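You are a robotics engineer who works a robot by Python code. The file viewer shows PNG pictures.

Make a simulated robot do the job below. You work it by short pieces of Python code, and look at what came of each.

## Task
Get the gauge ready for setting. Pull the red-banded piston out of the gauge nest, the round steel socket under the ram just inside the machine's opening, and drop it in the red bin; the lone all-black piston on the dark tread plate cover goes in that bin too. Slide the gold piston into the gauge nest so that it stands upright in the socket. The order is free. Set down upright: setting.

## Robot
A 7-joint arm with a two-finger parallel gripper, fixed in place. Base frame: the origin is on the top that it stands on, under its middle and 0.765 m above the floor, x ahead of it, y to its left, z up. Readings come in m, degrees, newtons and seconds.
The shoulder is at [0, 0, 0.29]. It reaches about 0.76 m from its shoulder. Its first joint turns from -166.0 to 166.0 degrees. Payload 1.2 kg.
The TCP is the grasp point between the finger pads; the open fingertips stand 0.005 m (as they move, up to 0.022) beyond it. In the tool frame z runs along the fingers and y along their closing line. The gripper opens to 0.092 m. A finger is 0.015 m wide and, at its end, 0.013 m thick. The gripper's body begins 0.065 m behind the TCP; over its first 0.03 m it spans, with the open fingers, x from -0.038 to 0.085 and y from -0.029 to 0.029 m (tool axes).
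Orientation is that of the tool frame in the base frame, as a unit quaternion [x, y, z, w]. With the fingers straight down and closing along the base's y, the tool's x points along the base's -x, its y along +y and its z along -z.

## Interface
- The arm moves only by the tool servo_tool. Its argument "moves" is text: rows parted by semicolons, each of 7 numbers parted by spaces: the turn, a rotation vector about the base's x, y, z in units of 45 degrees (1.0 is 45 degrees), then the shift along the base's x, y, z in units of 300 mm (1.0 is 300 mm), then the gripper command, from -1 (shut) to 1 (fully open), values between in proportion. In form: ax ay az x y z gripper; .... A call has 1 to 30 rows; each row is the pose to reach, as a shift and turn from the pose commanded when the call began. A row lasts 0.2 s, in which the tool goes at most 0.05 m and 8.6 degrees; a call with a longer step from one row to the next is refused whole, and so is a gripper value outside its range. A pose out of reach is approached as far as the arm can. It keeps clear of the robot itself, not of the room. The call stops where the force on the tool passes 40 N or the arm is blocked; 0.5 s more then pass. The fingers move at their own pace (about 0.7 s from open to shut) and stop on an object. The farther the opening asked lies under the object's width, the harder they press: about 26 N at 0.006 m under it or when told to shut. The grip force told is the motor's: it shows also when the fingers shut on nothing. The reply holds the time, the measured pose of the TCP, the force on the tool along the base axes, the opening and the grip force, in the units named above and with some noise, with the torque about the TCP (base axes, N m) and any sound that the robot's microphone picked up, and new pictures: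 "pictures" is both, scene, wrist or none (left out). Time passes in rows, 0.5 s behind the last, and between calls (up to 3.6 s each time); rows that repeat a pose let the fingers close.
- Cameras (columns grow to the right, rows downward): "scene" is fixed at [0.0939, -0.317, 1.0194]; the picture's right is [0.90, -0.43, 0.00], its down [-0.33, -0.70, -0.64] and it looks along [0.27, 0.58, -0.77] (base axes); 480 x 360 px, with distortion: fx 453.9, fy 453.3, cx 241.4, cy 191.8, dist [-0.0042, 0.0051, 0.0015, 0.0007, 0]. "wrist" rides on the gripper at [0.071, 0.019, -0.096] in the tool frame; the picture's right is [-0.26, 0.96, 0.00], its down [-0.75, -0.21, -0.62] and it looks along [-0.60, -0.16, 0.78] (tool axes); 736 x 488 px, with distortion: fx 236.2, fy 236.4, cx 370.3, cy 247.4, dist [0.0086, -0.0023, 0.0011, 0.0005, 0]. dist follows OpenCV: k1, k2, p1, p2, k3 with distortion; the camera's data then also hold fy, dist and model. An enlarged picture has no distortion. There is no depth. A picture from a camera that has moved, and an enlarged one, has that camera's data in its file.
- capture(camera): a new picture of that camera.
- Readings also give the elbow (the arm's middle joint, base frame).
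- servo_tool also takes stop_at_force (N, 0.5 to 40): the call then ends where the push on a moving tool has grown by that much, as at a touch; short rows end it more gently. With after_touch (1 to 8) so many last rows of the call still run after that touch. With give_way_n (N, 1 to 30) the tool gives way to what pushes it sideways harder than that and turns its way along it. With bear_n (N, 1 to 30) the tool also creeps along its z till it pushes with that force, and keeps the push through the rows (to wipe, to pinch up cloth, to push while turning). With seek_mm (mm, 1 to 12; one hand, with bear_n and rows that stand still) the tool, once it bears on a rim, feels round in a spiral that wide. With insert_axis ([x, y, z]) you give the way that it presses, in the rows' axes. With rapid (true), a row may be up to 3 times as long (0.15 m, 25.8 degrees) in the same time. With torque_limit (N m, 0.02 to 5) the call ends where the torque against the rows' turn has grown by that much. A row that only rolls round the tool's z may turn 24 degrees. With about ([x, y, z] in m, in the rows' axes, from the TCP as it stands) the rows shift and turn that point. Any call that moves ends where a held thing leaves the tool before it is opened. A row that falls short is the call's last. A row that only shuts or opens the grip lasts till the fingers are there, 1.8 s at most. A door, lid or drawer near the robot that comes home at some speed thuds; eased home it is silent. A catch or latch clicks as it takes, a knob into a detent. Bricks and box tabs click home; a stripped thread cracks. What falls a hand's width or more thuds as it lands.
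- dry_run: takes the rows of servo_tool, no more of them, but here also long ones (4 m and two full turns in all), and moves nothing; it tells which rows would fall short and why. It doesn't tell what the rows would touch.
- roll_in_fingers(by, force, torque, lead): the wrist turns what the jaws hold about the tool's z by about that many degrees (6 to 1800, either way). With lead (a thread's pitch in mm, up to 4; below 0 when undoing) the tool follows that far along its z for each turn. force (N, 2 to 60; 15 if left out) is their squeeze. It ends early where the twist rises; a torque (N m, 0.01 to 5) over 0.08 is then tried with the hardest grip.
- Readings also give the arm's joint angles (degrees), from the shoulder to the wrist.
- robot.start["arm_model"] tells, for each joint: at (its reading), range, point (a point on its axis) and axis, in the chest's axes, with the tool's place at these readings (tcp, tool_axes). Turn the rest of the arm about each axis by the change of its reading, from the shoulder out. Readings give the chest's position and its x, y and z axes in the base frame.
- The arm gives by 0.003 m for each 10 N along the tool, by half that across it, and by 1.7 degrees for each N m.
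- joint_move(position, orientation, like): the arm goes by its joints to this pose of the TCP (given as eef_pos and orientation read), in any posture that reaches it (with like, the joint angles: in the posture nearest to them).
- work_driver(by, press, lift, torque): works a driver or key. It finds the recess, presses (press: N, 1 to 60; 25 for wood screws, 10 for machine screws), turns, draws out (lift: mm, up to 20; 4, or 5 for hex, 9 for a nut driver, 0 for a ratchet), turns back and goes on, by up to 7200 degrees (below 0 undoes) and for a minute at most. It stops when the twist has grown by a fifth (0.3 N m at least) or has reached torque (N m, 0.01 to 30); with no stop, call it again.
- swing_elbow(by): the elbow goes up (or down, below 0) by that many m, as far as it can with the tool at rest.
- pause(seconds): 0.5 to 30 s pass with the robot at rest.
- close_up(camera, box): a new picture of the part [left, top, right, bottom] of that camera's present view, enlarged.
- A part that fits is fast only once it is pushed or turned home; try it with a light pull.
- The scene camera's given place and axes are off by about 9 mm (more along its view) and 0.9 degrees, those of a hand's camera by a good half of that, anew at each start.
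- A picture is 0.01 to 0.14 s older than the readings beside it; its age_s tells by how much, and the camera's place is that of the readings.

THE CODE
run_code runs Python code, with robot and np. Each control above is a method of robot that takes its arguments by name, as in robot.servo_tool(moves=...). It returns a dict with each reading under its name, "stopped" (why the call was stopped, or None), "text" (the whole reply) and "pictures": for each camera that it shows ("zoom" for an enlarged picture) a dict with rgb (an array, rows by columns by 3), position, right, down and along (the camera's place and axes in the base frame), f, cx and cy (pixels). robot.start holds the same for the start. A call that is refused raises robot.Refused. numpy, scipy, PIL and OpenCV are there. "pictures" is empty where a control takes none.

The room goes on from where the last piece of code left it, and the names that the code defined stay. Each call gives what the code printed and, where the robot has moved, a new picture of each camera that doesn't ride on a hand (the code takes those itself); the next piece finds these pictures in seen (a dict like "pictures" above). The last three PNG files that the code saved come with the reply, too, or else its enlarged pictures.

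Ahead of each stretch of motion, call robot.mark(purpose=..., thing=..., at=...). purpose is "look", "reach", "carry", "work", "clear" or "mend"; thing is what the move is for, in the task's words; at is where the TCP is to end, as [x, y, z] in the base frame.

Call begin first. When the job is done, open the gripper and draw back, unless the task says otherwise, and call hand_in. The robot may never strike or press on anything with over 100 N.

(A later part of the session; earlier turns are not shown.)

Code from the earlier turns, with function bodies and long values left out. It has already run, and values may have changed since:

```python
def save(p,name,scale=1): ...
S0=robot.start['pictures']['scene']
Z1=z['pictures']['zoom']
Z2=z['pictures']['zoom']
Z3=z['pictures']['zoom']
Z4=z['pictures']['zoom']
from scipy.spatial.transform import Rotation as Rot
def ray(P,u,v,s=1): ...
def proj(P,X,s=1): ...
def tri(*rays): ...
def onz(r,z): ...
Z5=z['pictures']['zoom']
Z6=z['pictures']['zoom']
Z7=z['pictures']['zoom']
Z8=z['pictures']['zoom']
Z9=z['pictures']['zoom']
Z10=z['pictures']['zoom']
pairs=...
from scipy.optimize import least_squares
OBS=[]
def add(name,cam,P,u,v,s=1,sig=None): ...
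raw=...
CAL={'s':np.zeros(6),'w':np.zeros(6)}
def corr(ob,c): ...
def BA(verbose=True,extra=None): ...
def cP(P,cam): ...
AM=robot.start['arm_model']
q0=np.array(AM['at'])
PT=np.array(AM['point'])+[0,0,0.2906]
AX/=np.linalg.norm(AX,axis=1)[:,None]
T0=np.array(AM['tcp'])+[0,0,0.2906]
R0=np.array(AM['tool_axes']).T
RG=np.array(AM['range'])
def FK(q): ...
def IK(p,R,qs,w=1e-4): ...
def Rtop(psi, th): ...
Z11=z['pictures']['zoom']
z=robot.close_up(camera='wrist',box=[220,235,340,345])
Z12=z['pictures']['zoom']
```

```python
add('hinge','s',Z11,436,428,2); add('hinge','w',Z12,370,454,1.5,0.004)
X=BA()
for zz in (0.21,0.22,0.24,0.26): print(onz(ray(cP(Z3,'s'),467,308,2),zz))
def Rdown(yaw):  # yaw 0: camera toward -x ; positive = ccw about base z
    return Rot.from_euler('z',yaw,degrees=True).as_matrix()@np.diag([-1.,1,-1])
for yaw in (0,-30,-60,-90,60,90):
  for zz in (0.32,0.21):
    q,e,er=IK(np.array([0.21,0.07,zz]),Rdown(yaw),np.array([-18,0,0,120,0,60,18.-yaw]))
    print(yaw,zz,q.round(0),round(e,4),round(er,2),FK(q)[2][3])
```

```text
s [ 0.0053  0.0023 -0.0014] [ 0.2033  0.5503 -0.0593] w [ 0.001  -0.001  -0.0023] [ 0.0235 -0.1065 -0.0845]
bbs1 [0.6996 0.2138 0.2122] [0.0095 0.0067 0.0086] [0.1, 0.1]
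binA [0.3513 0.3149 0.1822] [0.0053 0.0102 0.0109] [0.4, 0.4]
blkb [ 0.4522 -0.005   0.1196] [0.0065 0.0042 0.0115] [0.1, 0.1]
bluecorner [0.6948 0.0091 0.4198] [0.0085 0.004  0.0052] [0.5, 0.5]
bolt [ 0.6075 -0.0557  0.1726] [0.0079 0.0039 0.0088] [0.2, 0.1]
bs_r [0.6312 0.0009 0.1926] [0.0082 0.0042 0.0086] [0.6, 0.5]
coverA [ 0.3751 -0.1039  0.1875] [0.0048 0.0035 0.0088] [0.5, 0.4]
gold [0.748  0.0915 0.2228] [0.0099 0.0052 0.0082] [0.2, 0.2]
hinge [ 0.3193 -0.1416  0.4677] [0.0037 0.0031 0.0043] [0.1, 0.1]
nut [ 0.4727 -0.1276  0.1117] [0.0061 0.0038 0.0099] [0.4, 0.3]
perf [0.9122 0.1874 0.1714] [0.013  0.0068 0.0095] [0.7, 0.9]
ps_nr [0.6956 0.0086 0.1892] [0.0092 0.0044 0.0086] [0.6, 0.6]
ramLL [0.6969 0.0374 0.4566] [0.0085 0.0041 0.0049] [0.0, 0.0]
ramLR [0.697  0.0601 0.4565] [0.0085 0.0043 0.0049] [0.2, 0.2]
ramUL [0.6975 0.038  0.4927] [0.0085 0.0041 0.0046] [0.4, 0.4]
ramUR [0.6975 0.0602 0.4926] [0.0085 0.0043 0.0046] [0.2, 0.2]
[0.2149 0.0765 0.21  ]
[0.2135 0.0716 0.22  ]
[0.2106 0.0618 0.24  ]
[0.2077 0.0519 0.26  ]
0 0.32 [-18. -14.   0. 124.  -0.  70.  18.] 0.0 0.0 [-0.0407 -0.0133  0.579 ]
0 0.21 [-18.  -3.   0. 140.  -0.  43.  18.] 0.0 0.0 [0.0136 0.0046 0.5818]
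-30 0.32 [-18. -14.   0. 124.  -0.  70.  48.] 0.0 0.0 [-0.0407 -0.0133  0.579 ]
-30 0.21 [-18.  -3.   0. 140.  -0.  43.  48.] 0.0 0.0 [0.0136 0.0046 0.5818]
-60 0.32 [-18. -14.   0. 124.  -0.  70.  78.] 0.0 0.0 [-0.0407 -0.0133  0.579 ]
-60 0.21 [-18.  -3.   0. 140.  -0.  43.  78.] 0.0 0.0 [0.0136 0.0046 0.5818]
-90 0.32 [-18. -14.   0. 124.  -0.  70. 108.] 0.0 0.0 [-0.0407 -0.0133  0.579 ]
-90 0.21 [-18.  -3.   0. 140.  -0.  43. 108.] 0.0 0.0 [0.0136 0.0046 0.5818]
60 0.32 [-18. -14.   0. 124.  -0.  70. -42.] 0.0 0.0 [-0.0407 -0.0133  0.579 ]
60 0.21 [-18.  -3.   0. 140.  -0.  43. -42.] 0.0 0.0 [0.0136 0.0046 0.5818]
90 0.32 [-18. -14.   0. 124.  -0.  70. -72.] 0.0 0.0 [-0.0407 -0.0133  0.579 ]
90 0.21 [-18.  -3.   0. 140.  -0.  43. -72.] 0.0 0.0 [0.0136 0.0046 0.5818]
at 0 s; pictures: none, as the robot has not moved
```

```python
from scipy.interpolate import PchipInterpolator, CubicSpline
from scipy.spatial.transform import RotationSpline, Slerp
CMD=dict(p=np.array(robot.start['eef_pos'],float),R=Rot.from_quat(robot.start['orientation']).as_matrix(),g=1.0)
def G(w): return float(np.clip(w/0.046-1,-1,1))
def plan(wps,vmax=0.04,wmax=7.5,nmin=3):
    # wps: list of (p,R,g); smooth curve through them, eased at both ends
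    P=[CMD['p']]+[np.array(w[0],float) for w in wps]
    Rs=[CMD['R']]+[w[1] for w in wps]; gs=[CMD['g']]+[w[2] for w in wps]
    L=[0]
    for i in range(len(wps)):
        L.append(L[-1]+max(np.linalg.norm(P[i+1]-P[i])/vmax,np.degrees(Rot.from_matrix(Rs[i+1]@Rs[i].T).magnitude())/wmax,0.3))
    L=np.array(L)
    fp=PchipInterpolator(L,np.array(P)); RR=Rot.from_matrix(np.array(Rs))
    qs=RR.as_quat()
    for i in range(1,len(qs)):
        if qs[i]@qs[i-1]<0: qs[i]*=-1
    fq=PchipInterpolator(L,qs)
    s=np.linspace(0,L[-1],600); pp=fp(s); rr=Rot.from_quat(fq(s))
    c=np.r_[0,np.cumsum(np.maximum(np.maximum(np.linalg.norm(np.diff(pp,axis=0),axis=1)/vmax,np.degrees((rr[1:]*rr[:-1].inv()).magnitude())/wmax),1e-6))]
    n=max(nmin,int(np.ceil(c[-1]+2)))
    v=np.minimum(1,np.minimum(np.arange(1,n+1),np.arange(n,0,-1))/3.0); u=np.cumsum(v)/v.sum()*c[-1]
    ss=np.interp(u,c,s)
    return [(fp(t),Rot.from_quat(fq(t)).as_matrix(),float(np.interp(t,L,gs))) for t in ss]
def rows(tr):
    out=[]
    for p,R,g in tr:
        a=np.degrees(Rot.from_matrix(R@CMD['R'].T).as_rotvec())/45; d=(p-CMD['p'])/0.3
        out.append(' '.join('%.5f'%x for x in [*a,*d,g]))
    return '; '.join(out)
def meas(r): return np.array(r['eef_pos'],float),Rot.from_quat(r['orientation']).as_matrix()
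def run(tr,**kw):
    r=robot.servo_tool(moves=rows(tr),**kw)
    if r['stopped']:
        CMD['p'],CMD['R']=meas(r); CMD['g']=tr[-1][2]
    else: CMD['p'],CMD['R'],CMD['g']=tr[-1]
    print(r['text']); p,R=meas(r)
    print('err',p-tr[-1][0],np.degrees(Rot.from_matrix(R@tr[-1][1].T).as_rotvec()))
    return r
def zoom(cam,box,name,s=1.5):
    P=robot.close_up(camera=cam,box=[int(round(b)) for b in box])['pictures']['zoom']; save(P,name,s); return P
tr=plan([([0.2125,0.069,0.295],Rdown(-40),G(0.06))])
print(len(tr)); d=robot.dry_run(moves=rows(tr)); print(d['text'])
```

```text
8
every row is in reach
at 0 s; pictures: scene
```

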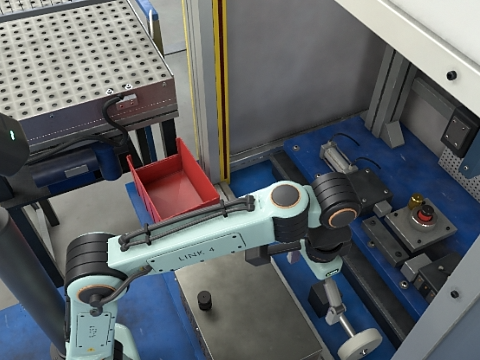

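```python
robot.mark(purpose='reach',thing='all-black piston',at=[0.2125,0.069,0.222])
r=run(tr)
W1=robot.capture(camera='wrist')['pictures']['wrist']; save(W1,'w1.png',1.5)
u,v=proj(cP(W1,'w'),[0.2125,0.069,0.21]); print(u,v)
Z13=zoom('wrist',[u-60,v-45,u+60,v+45],'z13.png')
```

```text
clock: 2.9
eef_pos: [0.2121, 0.0704, 0.2928]
orientation: [0.342, 0.94, -0.001, 0.001]
contact_force: [-0.2, -0.1, 0.4]
torque: [-0.01, 0.0, 0.03]
opening: 0.0605
grasp_force: 0.1
joint angles: [-8.2, -12.5, 8.0, 128.3, -3.6, 64.0, 59.3]
elbow: [-0.0346, -0.0016, 0.5817]
joints allow a turn about the tool's z of: [110.0, -230.0]
chest position: [0.0008, 0.0003, 0.2906]
chest axes: [[1.0, 0.0, 0.0], [0.0, 1.0, 0.0], [0.0, 0.0, 1.0]]
err [-0.0004  0.0014 -0.0022] [-0.1468 -0.0685  0.0142]
368.3878887444351 181.92885715674947
at 3 s; pictures: scene, w1.png, z13.png
```

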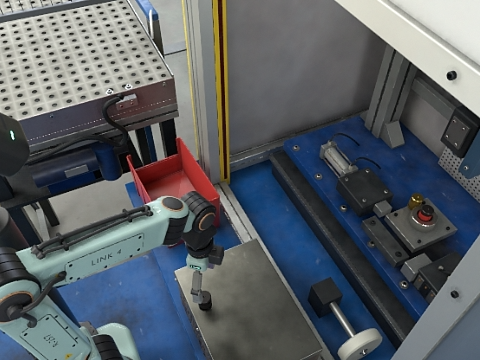

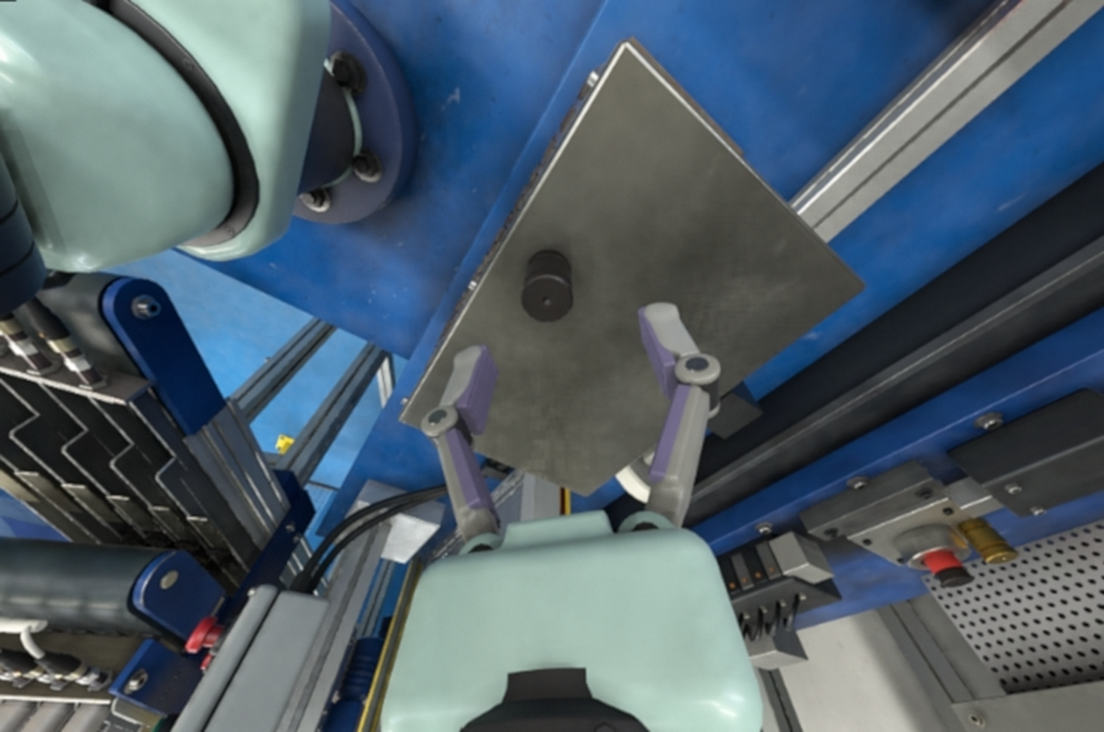

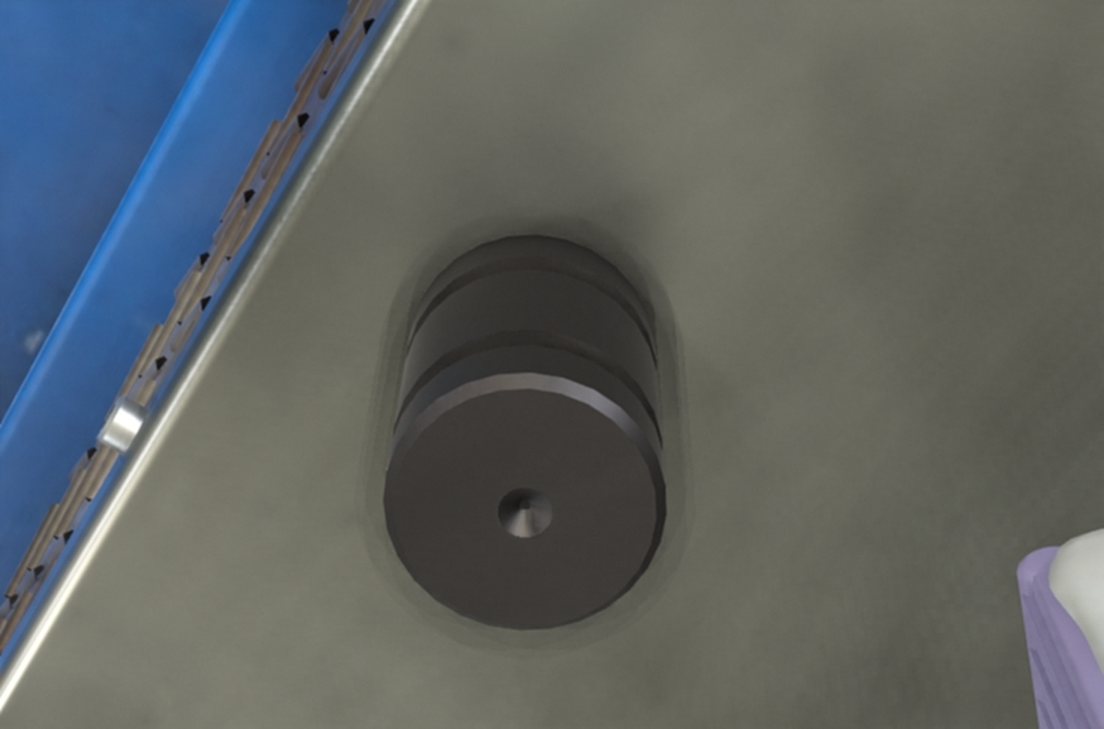

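```python
Z14=zoom('wrist',[560,310,700,410],'z14.png')
Z15=zoom('scene',[165,225,285,315],'z15.png',2.5)
Z16=zoom('wrist',[380,10,600,210],'z16.png')
print(Z14['position'],W1['position'])
```

```text
[0.1707 0.1308 0.3868] [0.1707 0.1308 0.3868]
at 3 s; pictures: z14.png, z15.png, z16.png
```

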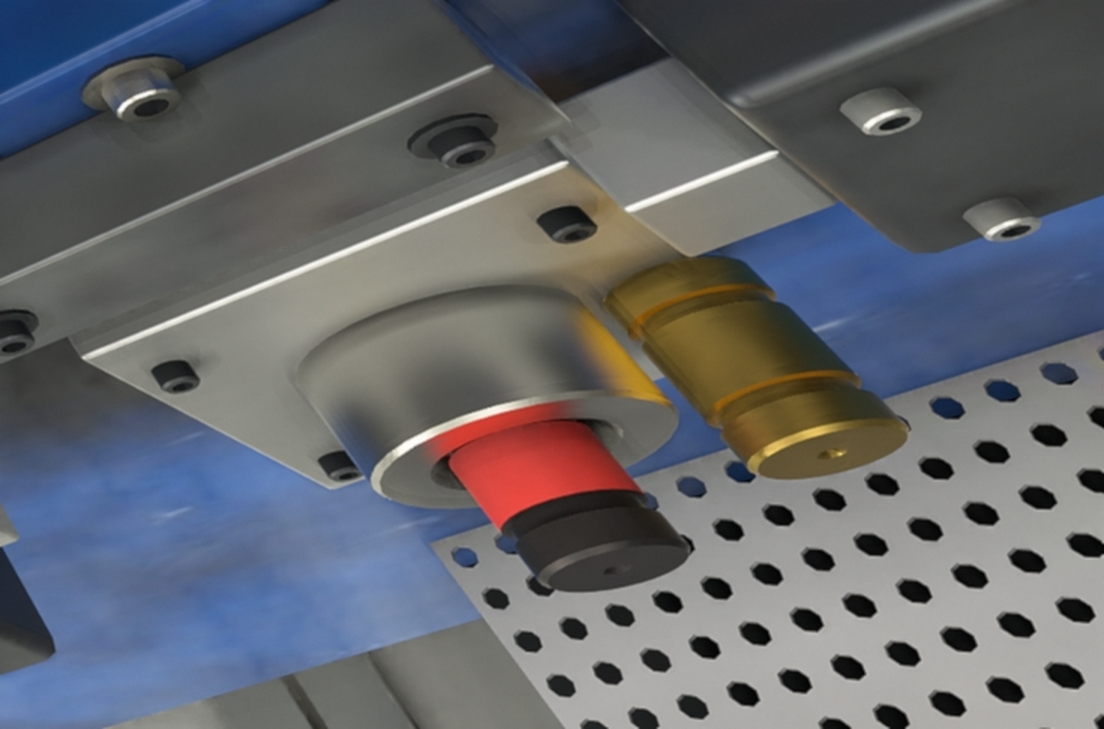

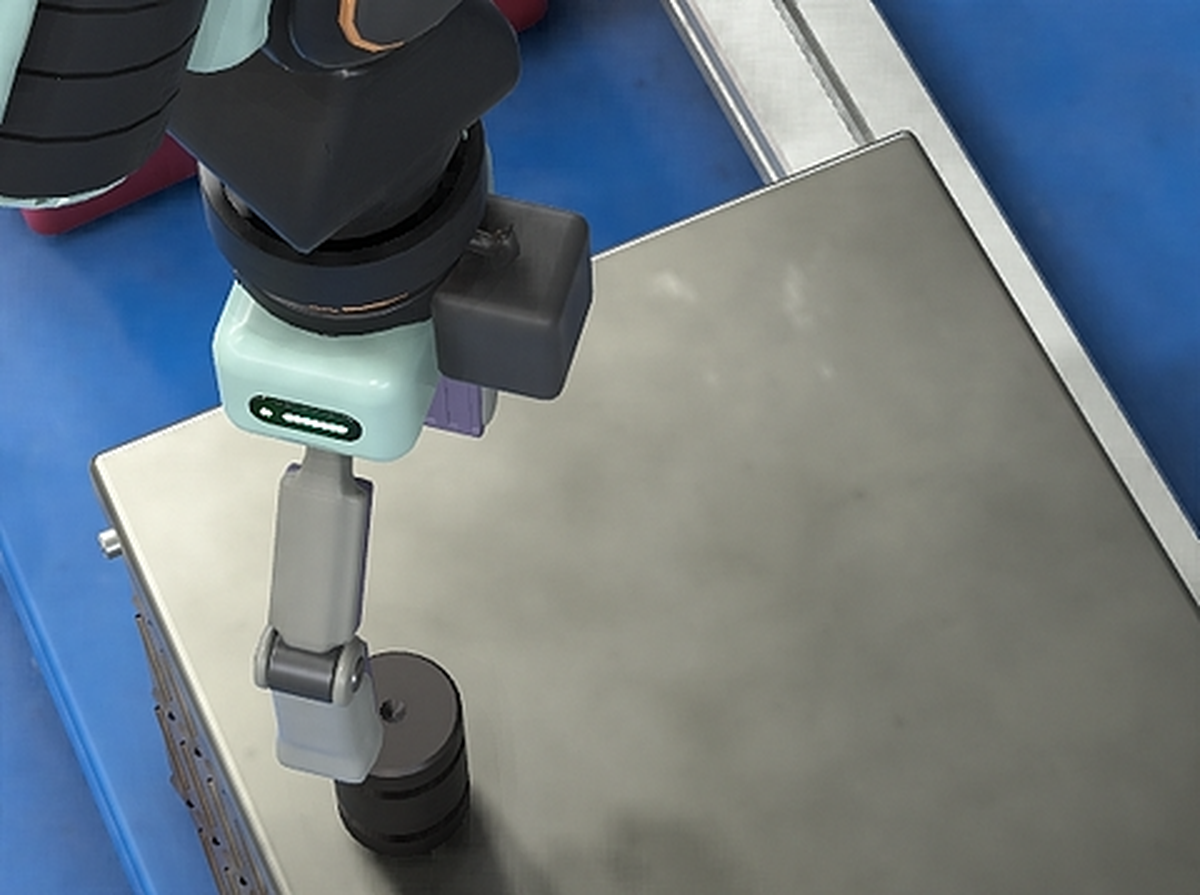

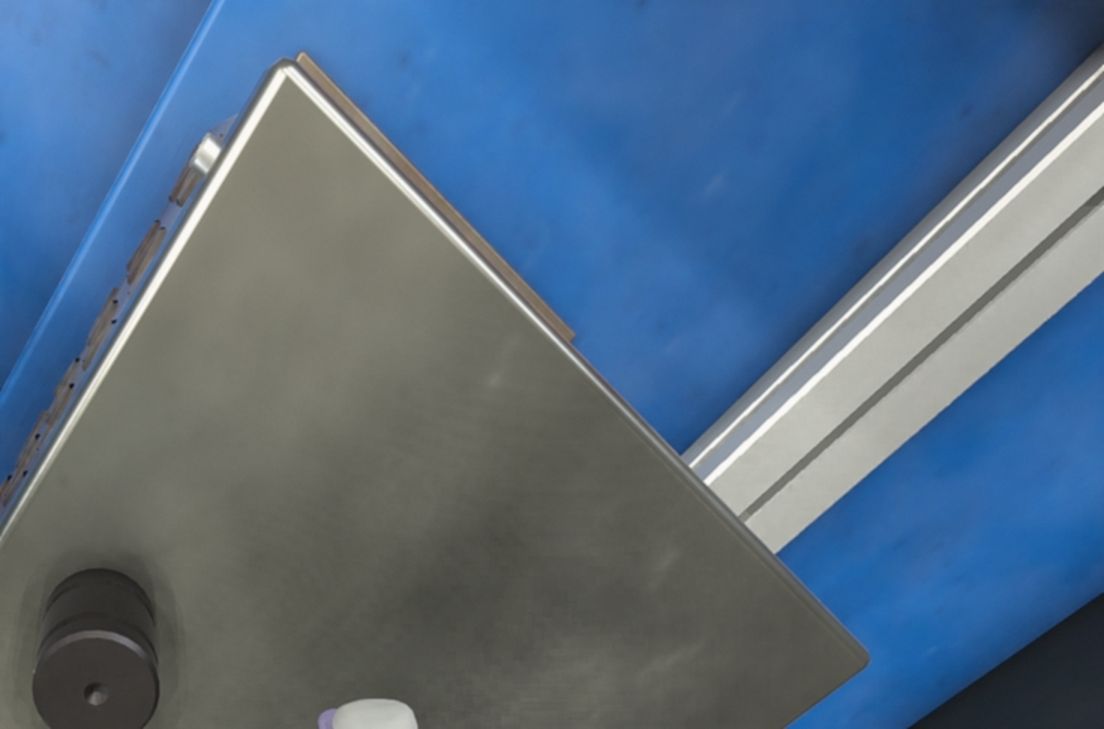

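```python
add('black','s',Z3,467,308,2); add('black','w',Z13,525,512,1.5,0.003)
add('gold','w',Z14,831,454,1.5,0.002)
add('red','s',Z2,649,355,2.5); add('red','w',Z14,617,569,1.5,0.002)
add('ps_nr','w',Z14,180,384,1.5,0.002)
add('ps_nl','s',Z2,167,430,2.5); add('ps_nl','w',Z14,573,232,1.5,0.002)
add('ps_fr','s',Z2,946,636,2.5); add('ps_fr','w',Z14,343,472,1.5,0.002)
add('bs_r','w',Z14,13,345,1.5,0.002)
add('bs_l','s',Z1,99,156); add('bs_l','w',Z14,468,156,1.5,0.002)
add('coverB','s',Z15,908,134,2.5); add('coverB','w',Z16,866,659,1.5,0.003); add('coverB','w',Z9,205,602,1.5,0.002)
add('coverC','s',Z15,97,459,2.5); add('coverC','w',Z16,287,66,1.5,0.003)
add('coverA','w',W1,586,494,1.5,0.005)
X=BA()
P=cP(Z13,'w'); d=(X['black']-P['position'])@P['along']; print('dia',281/1.5/P['f']*d)
# bottom edge
for zz in (0.18,0.185,0.19,0.195): print(zz,np.linalg.norm(onz(ray(P,533,236,1.5),zz)[:2]-X['black'][:2]))
```

```text
s [0.0034 0.0034 0.003 ] [ 0.1083  0.436  -0.0264] w [-0.0021 -0.0023 -0.0075] [ 0.0712 -0.1419 -0.1785]
bbs1 [0.6859 0.2069 0.2204] [0.0042 0.0031 0.0067] [0.0, 0.0]
binA [0.3443 0.3079 0.1894] [0.0022 0.0062 0.0088] [0.4, 0.4]
black [0.2081 0.0649 0.2336] [0.0016 0.002  0.0045] [0.3, 0.3]
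blkb [ 0.4426 -0.0085  0.131 ] [0.0029 0.0026 0.0075] [0.0, 0.0]
bluecorner [0.682  0.0061 0.4244] [0.0032 0.002  0.005 ] [0.6, 0.5]
bolt [ 0.5954 -0.058   0.1821] [0.0031 0.0024 0.006 ] [0.2, 0.2]
bs_l [0.6172 0.0862 0.2039] [0.0021 0.0019 0.0054] [0.5, 0.6]
bs_r [ 0.6172 -0.0029  0.2037] [0.0021 0.0022 0.0053] [0.5, 1.0, 0.7]
coverA [ 0.3678 -0.1054  0.1955] [0.0017 0.0025 0.005 ] [0.7, 0.7, 0.6]
coverB [0.3671 0.1628 0.1951] [0.0012 0.0015 0.0051] [0.3, 0.4, 0.7]
coverC [0.18   0.1618 0.1961] [0.0017 0.0018 0.006 ] [0.1, 0.1]
gold [0.7343 0.0871 0.2301] [0.0028 0.0022 0.0056] [0.2, 0.4, 0.3]
hinge [ 0.3132 -0.1422  0.4721] [0.0016 0.0023 0.0041] [0.3, 0.3]
nut [ 0.4631 -0.1287  0.1226] [0.0025 0.0028 0.0062] [0.2, 0.2]
perf [0.8942 0.1809 0.1803] [0.0059 0.0034 0.0073] [0.7, 0.9]
ps_fr [0.7624 0.0051 0.1979] [0.0031 0.0026 0.0058] [0.4, 0.6]
ps_nl [0.6818 0.0853 0.1981] [0.0025 0.0021 0.0056] [0.4, 0.5]
ps_nr [0.6817 0.0052 0.1983] [0.0025 0.0023 0.0055] [0.7, 0.5, 0.3]
ramLL [0.6841 0.034  0.4605] [0.0032 0.002  0.0049] [0.1, 0.1]
ramLR [0.6842 0.0563 0.4604] [0.0032 0.002  0.0049] [0.2, 0.2]
ramUL [0.6848 0.0346 0.496 ] [0.0032 0.002  0.0048] [0.3, 0.3]
ramUR [0.6848 0.0565 0.4959] [0.0032 0.002  0.0048] [0.1, 0.1]
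red [0.723  0.0453 0.241 ] [0.0027 0.0023 0.0055] [0.2, 0.3]
dia 0.025531817846801533
0.18 0.005840229043267003
0.185 0.007640227785315094
0.19 0.00944220417784253
0.195 0.01124520754150485
at 3 s; pictures: none, as the robot has not moved
```

```python
p0,Rs0=meas(robot.start)
for nm,P in (('nom',lambda Z:Z),('cal',lambda Z:cP(Z,'w'))):
    print(nm,[proj(P(Z12),p0+Rs0@np.array([x,-0.046,0.005]),1.5).round(0) for x in (0.0075,-0.0075)],[proj(P(Z10),p0+Rs0@np.array([x,0.046,0.005]),1.5).round(0) for x in (0.0075,-0.0075)])
print('seen (648,86),(722,208); (925,570),(925,700)')
```

```text
nom [array([579.,  62.]), array([663., 194.])] [array([923., 540.]), array([928., 673.])]
cal [array([640.,  90.]), array([715., 214.])] [array([919., 581.]), array([923., 703.])]
seen (648,86),(722,208); (925,570),(925,700)
at 3 s; pictures: none, as the robot has not moved
```

```python
pg=np.array([0.2083,0.0650,0.229])
robot.mark(purpose='reach',thing='all-black piston',at=pg.tolist())
tr=plan([(pg+[0,0,0.03],Rdown(-45),G(0.055)),(pg,Rdown(-45),G(0.05))],vmax=0.025)
tr+=[(pg,Rdown(-45),-1.0)]
r=run(tr)
W2=robot.capture(camera='wrist')['pictures']['wrist']; save(W2,'w2.png',1.5)
```

```text
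clock: 4.9
eef_pos: [0.2066, 0.065, 0.2268]
orientation: [0.383, 0.924, -0.001, 0.0]
contact_force: [1.0, -0.1, 0.3]
torque: [0.0, 0.0, 0.02]
opening: 0.026
grasp_force: 26.3
joint angles: [-8.2, -6.7, 8.5, 138.6, -1.2, 48.1, 62.6]
elbow: [-0.0071, 0.0037, 0.581]
joints allow a turn about the tool's z of: [110.0, -230.0]
chest position: [0.0008, 0.0003, 0.2906]
chest axes: [[1.0, 0.0, 0.0], [0.0, 1.0, 0.0], [0.0, 0.0, 1.0]]
err [-0.0017  0.     -0.0022] [-0.1058  0.0438 -0.0282]
at 5 s; pictures: scene, w2.png
```

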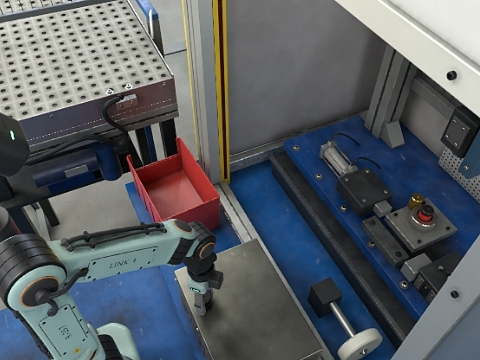

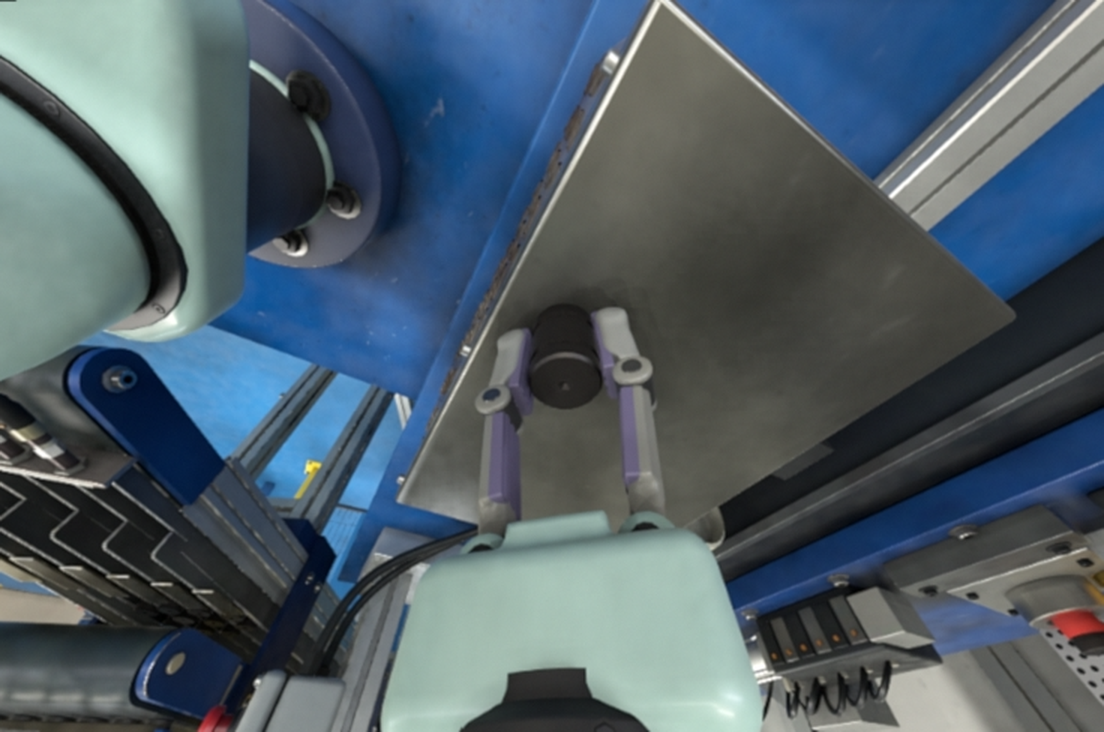

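```python
r2=r
Z17=zoom('wrist',[305,190,455,290],'z17.png')
Z18=zoom('scene',[115,130,245,240],'z18.png',2.5)
Z19=zoom('scene',[360,200,480,320],'z19.png',2.5)
```

```text
at 5 s; pictures: z17.png, z18.png, z19.png
```

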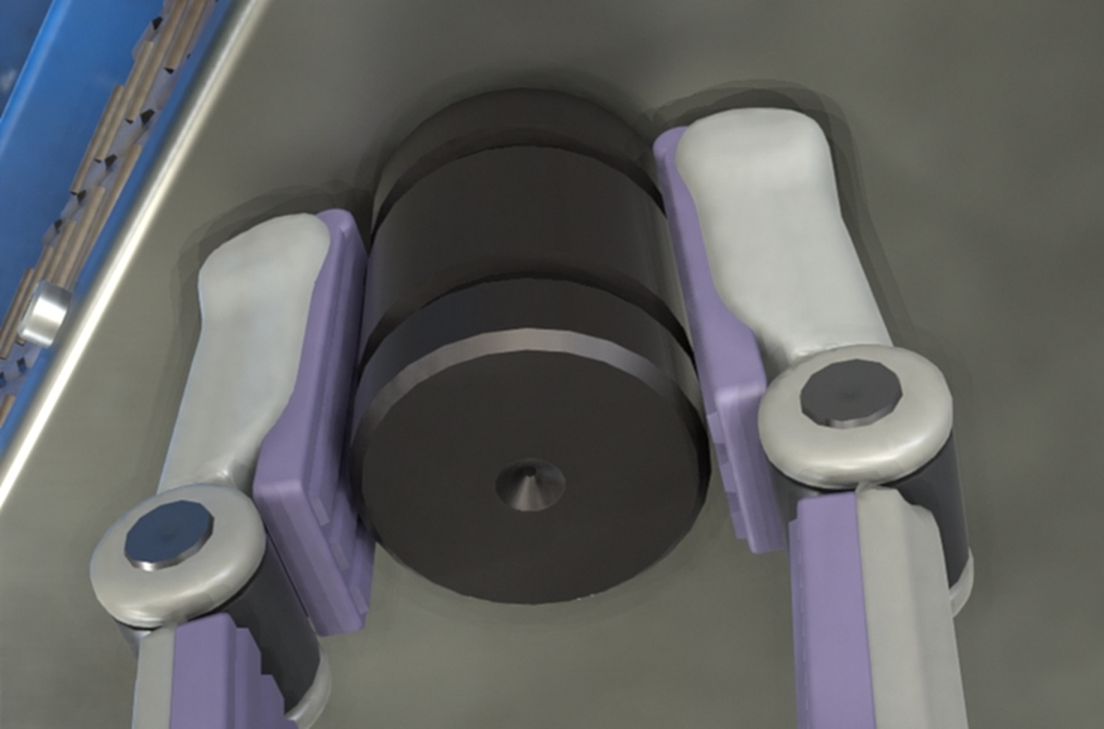

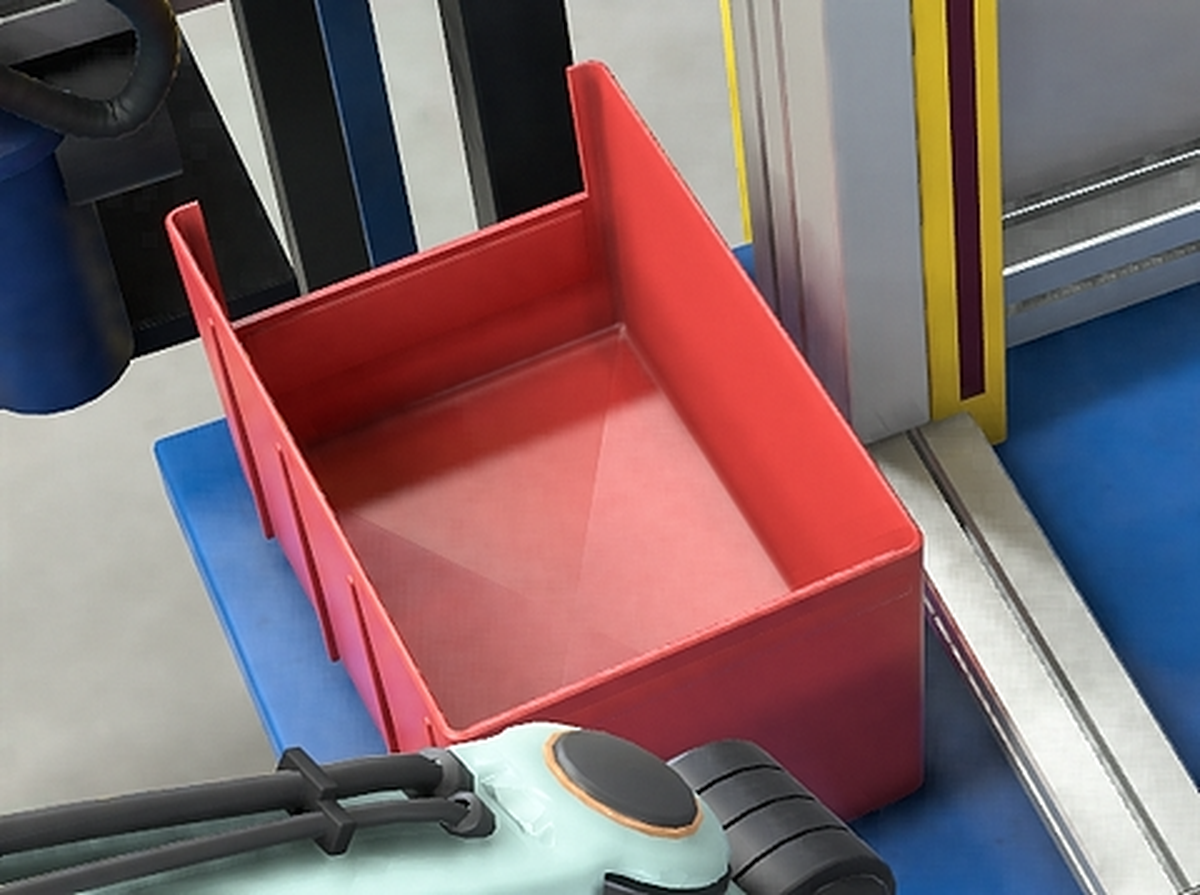

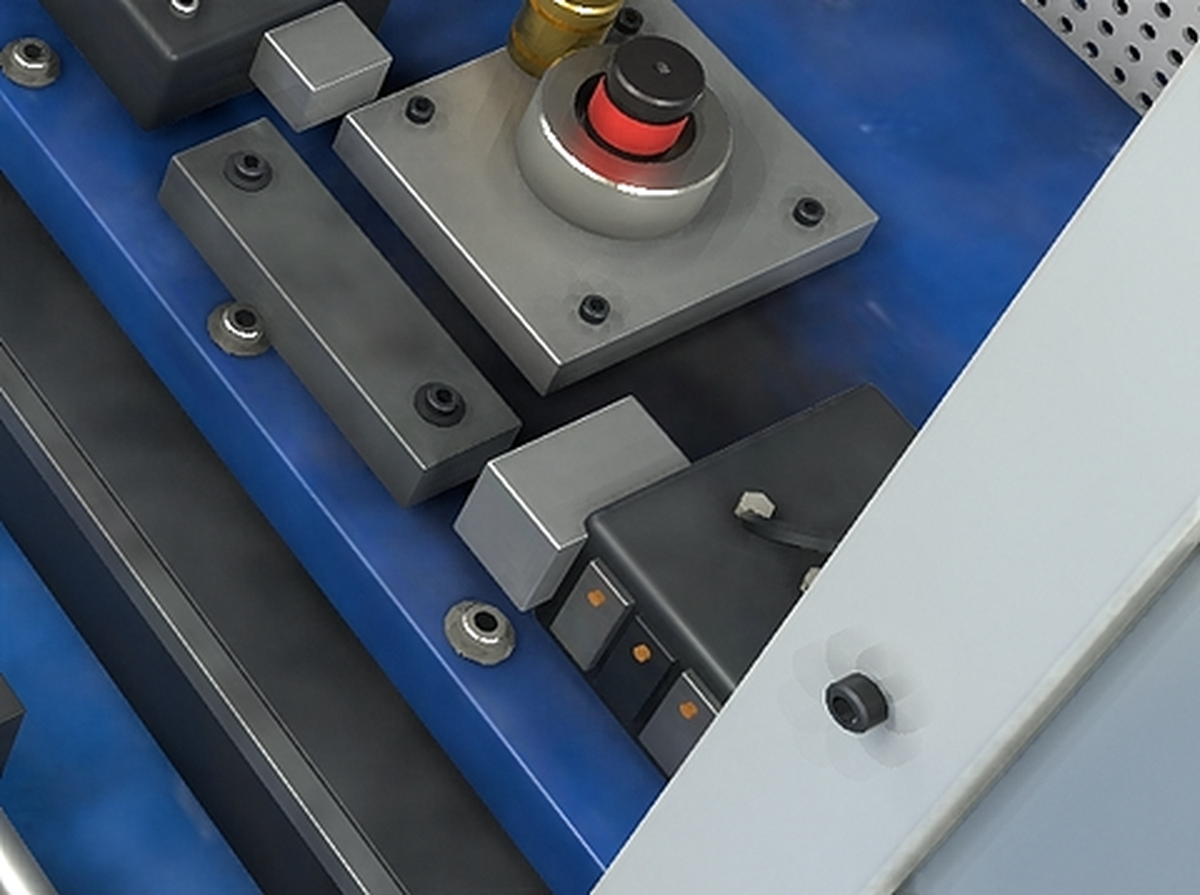

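```python
add('binF','s',Z18,919,782,2.5); add('binF','w',Z9,490,285,1.5)
add('black','w',Z17,530,484,1.5,0.006)
add('vA','s',Z19,487,462,2.5); add('vA','w',Z4,250,258,1.5)
add('vB','s',Z19,631,397,2.5); add('vB','w',Z4,259,336,1.5)
add('vC','s',Z19,755,500,2.5); add('vC','w',Z4,158,370,1.5)
X=BA()
P=cP(Z18,'s')
print([onz(ray(P,*uv,2.5),X['binA'][2]) for uv in [(920,542),(447,738),(170,212),(598,63)]])
print('floor far corner',[onz(ray(P,622,328,2.5),z) for z in (0,0.02,0.04)])
p2,R2=meas(r2); P=cP(Z17,'w')
def in_tool(P,u,v,s,p,R,ax,val):
    o,d=ray(P,u,v,s); o=R.T@(o-p); d=R.T@d; return o+d*(val-o[ax])/d[ax]
print('pad tip L',in_tool(P,349,212,1.5,p2,R2,0,0.0075),'R',in_tool(P,657,137,1.5,p2,R2,0,0.0075))
print('pad base L',in_tool(P,298,488,1.5,p2,R2,0,0.009),'R',in_tool(P,716,392,1.5,p2,R2,0,0.009))
print('hinge L',in_tool(P,169,535,1.5,p2,R2,0,0.011),'R',in_tool(P,851,393,1.5,p2,R2,0,0.011))
print('top',in_tool(P,530,484,1.5,p2,R2,1,0), R2.T@(X['black']-p2))
```

```text
s [0.0034 0.0037 0.0035] [ 0.1753  0.4317 -0.0216] w [-0.0021 -0.0021 -0.0076] [ 0.0606 -0.0711 -0.1697]
bbs1 [0.6859 0.2075 0.2211] [0.0041 0.003  0.0066] [0.0, 0.0]
binA [0.3445 0.3089 0.1894] [0.0022 0.0061 0.0086] [0.3, 0.3]
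binF [0.3449 0.3202 0.0569] [0.0034 0.0102 0.0151] [0.1, 0.1]
black [0.2082 0.0652 0.2348] [0.0016 0.002  0.0044] [0.5, 0.3, 0.9]
blkb [ 0.4421 -0.0082  0.1327] [0.0029 0.0025 0.0074] [0.1, 0.1]
bluecorner [0.6816 0.0064 0.4249] [0.0032 0.002  0.0049] [0.5, 0.5]
bolt [ 0.5951 -0.0574  0.1831] [0.0031 0.0024 0.0059] [0.1, 0.1]
bs_l [0.617  0.0867 0.2047] [0.0021 0.0019 0.0053] [0.5, 0.5]
bs_r [ 0.6169 -0.0024  0.2046] [0.0021 0.0021 0.0052] [0.6, 1.0, 0.6]
coverA [ 0.3678 -0.1049  0.1965] [0.0016 0.0024 0.005 ] [0.8, 0.8, 0.8]
coverB [0.3671 0.1631 0.1959] [0.0012 0.0015 0.0051] [0.3, 0.7, 0.6]
coverC [0.1801 0.1616 0.1979] [0.0017 0.0018 0.0058] [0.0, 0.0]
gold [0.7339 0.0876 0.231 ] [0.0028 0.0021 0.0055] [0.1, 0.4, 0.3]
hinge [ 0.3131 -0.1419  0.4725] [0.0016 0.0023 0.0041] [0.3, 0.3]
nut [ 0.4628 -0.128   0.124 ] [0.0025 0.0027 0.0061] [0.2, 0.2]
perf [0.894  0.1815 0.1812] [0.0057 0.0033 0.0072] [0.8, 0.9]
ps_fr [0.762  0.0057 0.1989] [0.0031 0.0025 0.0057] [0.4, 0.6]
ps_nl [0.6815 0.0857 0.199 ] [0.0025 0.002  0.0055] [0.4, 0.6]
ps_nr [0.6814 0.0057 0.1991] [0.0025 0.0022 0.0054] [0.8, 0.5, 0.3]
ramLL [0.6838 0.0343 0.4611] [0.0032 0.0019 0.0048] [0.1, 0.1]
ramLR [0.6839 0.0565 0.461 ] [0.0032 0.0019 0.0049] [0.2, 0.2]
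ramUL [0.6845 0.0348 0.4965] [0.0032 0.0019 0.0047] [0.3, 0.3]
ramUR [0.6844 0.0567 0.4964] [0.0032 0.0019 0.0048] [0.1, 0.1]
red [0.7227 0.0458 0.2418] [0.0027 0.0022 0.0054] [0.2, 0.3]
vA [ 0.6011 -0.0331  0.2289] [0.003  0.0022 0.0057] [0.7, 0.6]
vB [ 0.6492 -0.0338  0.2296] [0.0033 0.0023 0.0057] [0.6, 0.6]
vC [ 0.6517 -0.0767  0.2371] [0.0032 0.0024 0.0056] [0.6, 0.6]
[array([0.3449, 0.3094, 0.1894]), array([0.1985, 0.3011, 0.1894]), array([0.1873, 0.5305, 0.1894]), array([0.3314, 0.5369, 0.1894])]
floor far corner [array([0.343 , 0.5954, 0.    ]), array([0.3381, 0.5773, 0.02  ]), array([0.3333, 0.5593, 0.04  ])]
pad tip L [ 0.0075 -0.0109  0.0197] R [0.0075 0.015  0.0202]
pad base L [ 0.009  -0.0115 -0.0165] R [ 0.009   0.0163 -0.0156]
hinge L [ 0.011  -0.0191 -0.021 ] R [ 0.011   0.0243 -0.0208]
top [-0.0088  0.      0.0003] [-0.001   0.0013 -0.0081]
at 5 s; pictures: none, as the robot has not moved
```

```python
pb=np.array([0.266,0.43,0.145])
tr=plan([([0.212,0.08,0.275],Rdown(-48),-1),([0.25,0.27,0.29],Rdown(-72),-1),([0.266,0.42,0.25],Rdown(-88),-1),(pb,Rdown(-90),-1)])
print(len(tr)); print(np.array([t[0] for t in tr]))
d=robot.dry_run(moves=rows(tr)); print(d['text'])
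if 'every row' in d['text']:
    robot.mark(purpose='carry',thing='all-black piston',at=pb.tolist())
    r=run(tr)
    W3=robot.capture(camera='wrist')['pictures']['wrist']; save(W3,'w3.png',1.5)
```

```text
15
[[0.2089 0.0673 0.2419]
 [0.2106 0.0741 0.267 ]
 [0.2184 0.1075 0.2813]
 [0.2268 0.1456 0.2855]
 [0.2348 0.1839 0.2879]
 [0.2422 0.2224 0.2894]
 [0.2487 0.2611 0.29  ]
 [0.2538 0.2999 0.2884]
 [0.2582 0.3385 0.283 ]
 [0.2622 0.3765 0.2741]
 [0.2655 0.4122 0.2587]
 [0.266  0.4256 0.2233]
 [0.266  0.429  0.1842]
 [0.266  0.4299 0.1581]
 [0.266  0.43   0.145 ]]
every row is in reach
clock: 8.4
eef_pos: [0.2664, 0.4293, 0.1438]
orientation: [0.706, 0.708, 0.001, 0.0]
contact_force: [-0.9, 0.2, -1.5]
torque: [0.02, -0.01, -0.02]
opening: 0.026
grasp_force: 26.4
joint angles: [-52.1, 56.4, 19.9, 60.0, 35.0, 60.5, 122.0]
elbow: [0.1514, 0.2103, 0.4316]
joints allow a turn about the tool's z of: [90.0, -360.0]
chest position: [0.0008, 0.0003, 0.2906]
chest axes: [[1.0, 0.0, 0.0], [0.0, 1.0, 0.0], [0.0, 0.0, 1.0]]
err [ 0.0004 -0.0007 -0.0012] [ 0.081  -0.081   0.1621]
at 8 s; pictures: scene, w3.png
```

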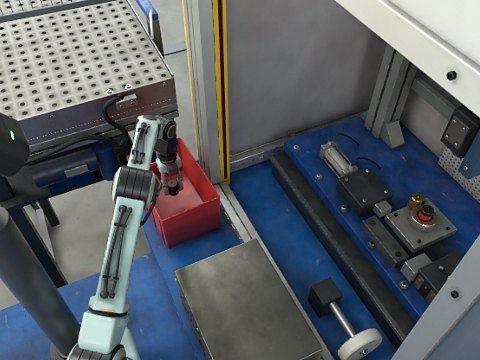

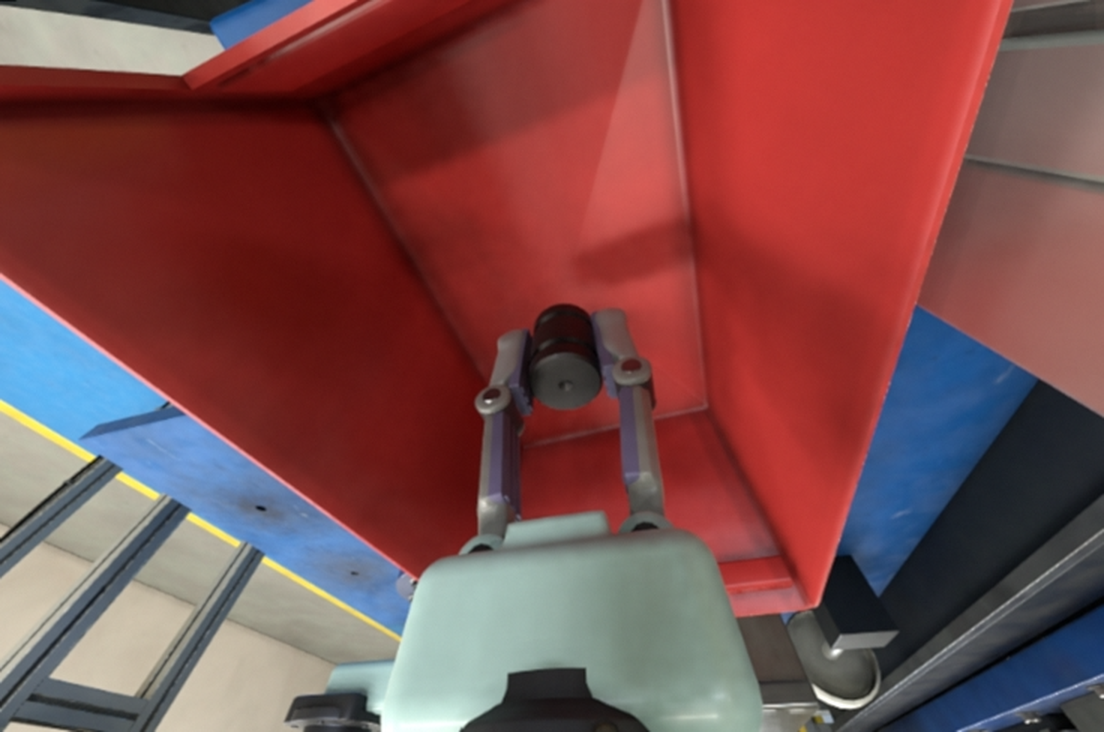

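```python
r3=r
Z20=zoom('scene',[135,125,205,205],'z20.png',2.5)
P=cP(Z2,'s')
def on_axis(P,u,v,s,xy):
    o,d=ray(P,u,v,s); t=((np.array(xy)-o[:2])@d[:2])/(d[:2]@d[:2]); return o+t*d
print('ring top',on_axis(P,595,463,2.5,X['red'][:2]), on_axis(cP(Z14,'w'),524,449,1.5,X['red'][:2]))
print('plate top',on_axis(P,20,452,2.5,X['red'][:2]+[-.05,.05]),on_axis(P,1081,657,2.5,X['red'][:2]+[.05,-.05]))
for nm,pt in (('red',[0.722,0.0457,0.233]),('gold',[0.734,0.0876,0.228])):
  for th in (56,60,64,68,72):
    s=''
    for psi in (8,15,20,25,30):
        R=Rtop(psi,th); q,e,er=IK(np.array(pt)-0.011*R[:,2],R,np.array([0,65,5,50,-10,0,160.]))
        s+=' | %d: e%.1f j4=%.0f j7=%.0f'%(psi,e*1000,q[3],q[6])
    print(nm,th,s)
```

```text
ring top [0.7228 0.0455 0.2163] [0.7227 0.0461 0.2176]
plate top [0.6696 0.1    0.1837] [ 0.774  -0.0072  0.2033]
red 56  | 8: e0.0 j4=31 j7=171 | 15: e0.0 j4=25 j7=166 | 20: e0.5 j4=13 j7=150 | 25: e4.5 j4=12 j7=141 | 30: e9.3 j4=12 j7=134
red 60  | 8: e0.0 j4=40 j7=171 | 15: e0.0 j4=36 j7=167 | 20: e0.0 j4=29 j7=164 | 25: e0.0 j4=16 j7=150 | 30: e4.7 j4=12 j7=131
red 64  | 8: e0.0 j4=46 j7=171 | 15: e0.0 j4=42 j7=167 | 20: e0.0 j4=37 j7=165 | 25: e0.0 j4=27 j7=161 | 30: e0.4 j4=13 j7=128
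red 68  | 8: e0.0 j4=50 j7=170 | 15: e0.0 j4=47 j7=166 | 20: e0.0 j4=42 j7=164 | 25: e0.0 j4=34 j7=162 | 30: e0.0 j4=20 j7=150
red 72  | 8: e0.0 j4=53 j7=169 | 15: e0.0 j4=50 j7=166 | 20: e0.0 j4=45 j7=163 | 25: e0.0 j4=38 j7=162 | 30: e0.0 j4=25 j7=157
gold 56  | 8: e5.1 j4=12 j7=172 | 15: e6.6 j4=12 j7=164 | 20: e9.0 j4=12 j7=154 | 25: e12.4 j4=12 j7=146 | 30: e16.5 j4=12 j7=138
gold 60  | 8: e0.0 j4=21 j7=172 | 15: e0.5 j4=13 j7=162 | 20: e3.2 j4=12 j7=151 | 25: e7.1 j4=12 j7=142 | 30: e11.8 j4=12 j7=134
gold 64  | 8: e0.0 j4=33 j7=171 | 15: e0.0 j4=30 j7=168 | 20: e0.0 j4=22 j7=163 | 25: e2.2 j4=12 j7=138 | 30: e7.4 j4=12 j7=130
gold 68  | 8: e0.0 j4=39 j7=171 | 15: e0.0 j4=37 j7=167 | 20: e0.0 j4=31 j7=165 | 25: e0.0 j4=20 j7=157 | 30: e3.5 j4=12 j7=124
gold 72  | 8: e0.0 j4=44 j7=170 | 15: e0.0 j4=41 j7=167 | 20: e0.0 j4=36 j7=165 | 25: e0.0 j4=27 j7=162 | 30: e0.3 j4=13 j7=122
at 8 s; pictures: z20.png
```

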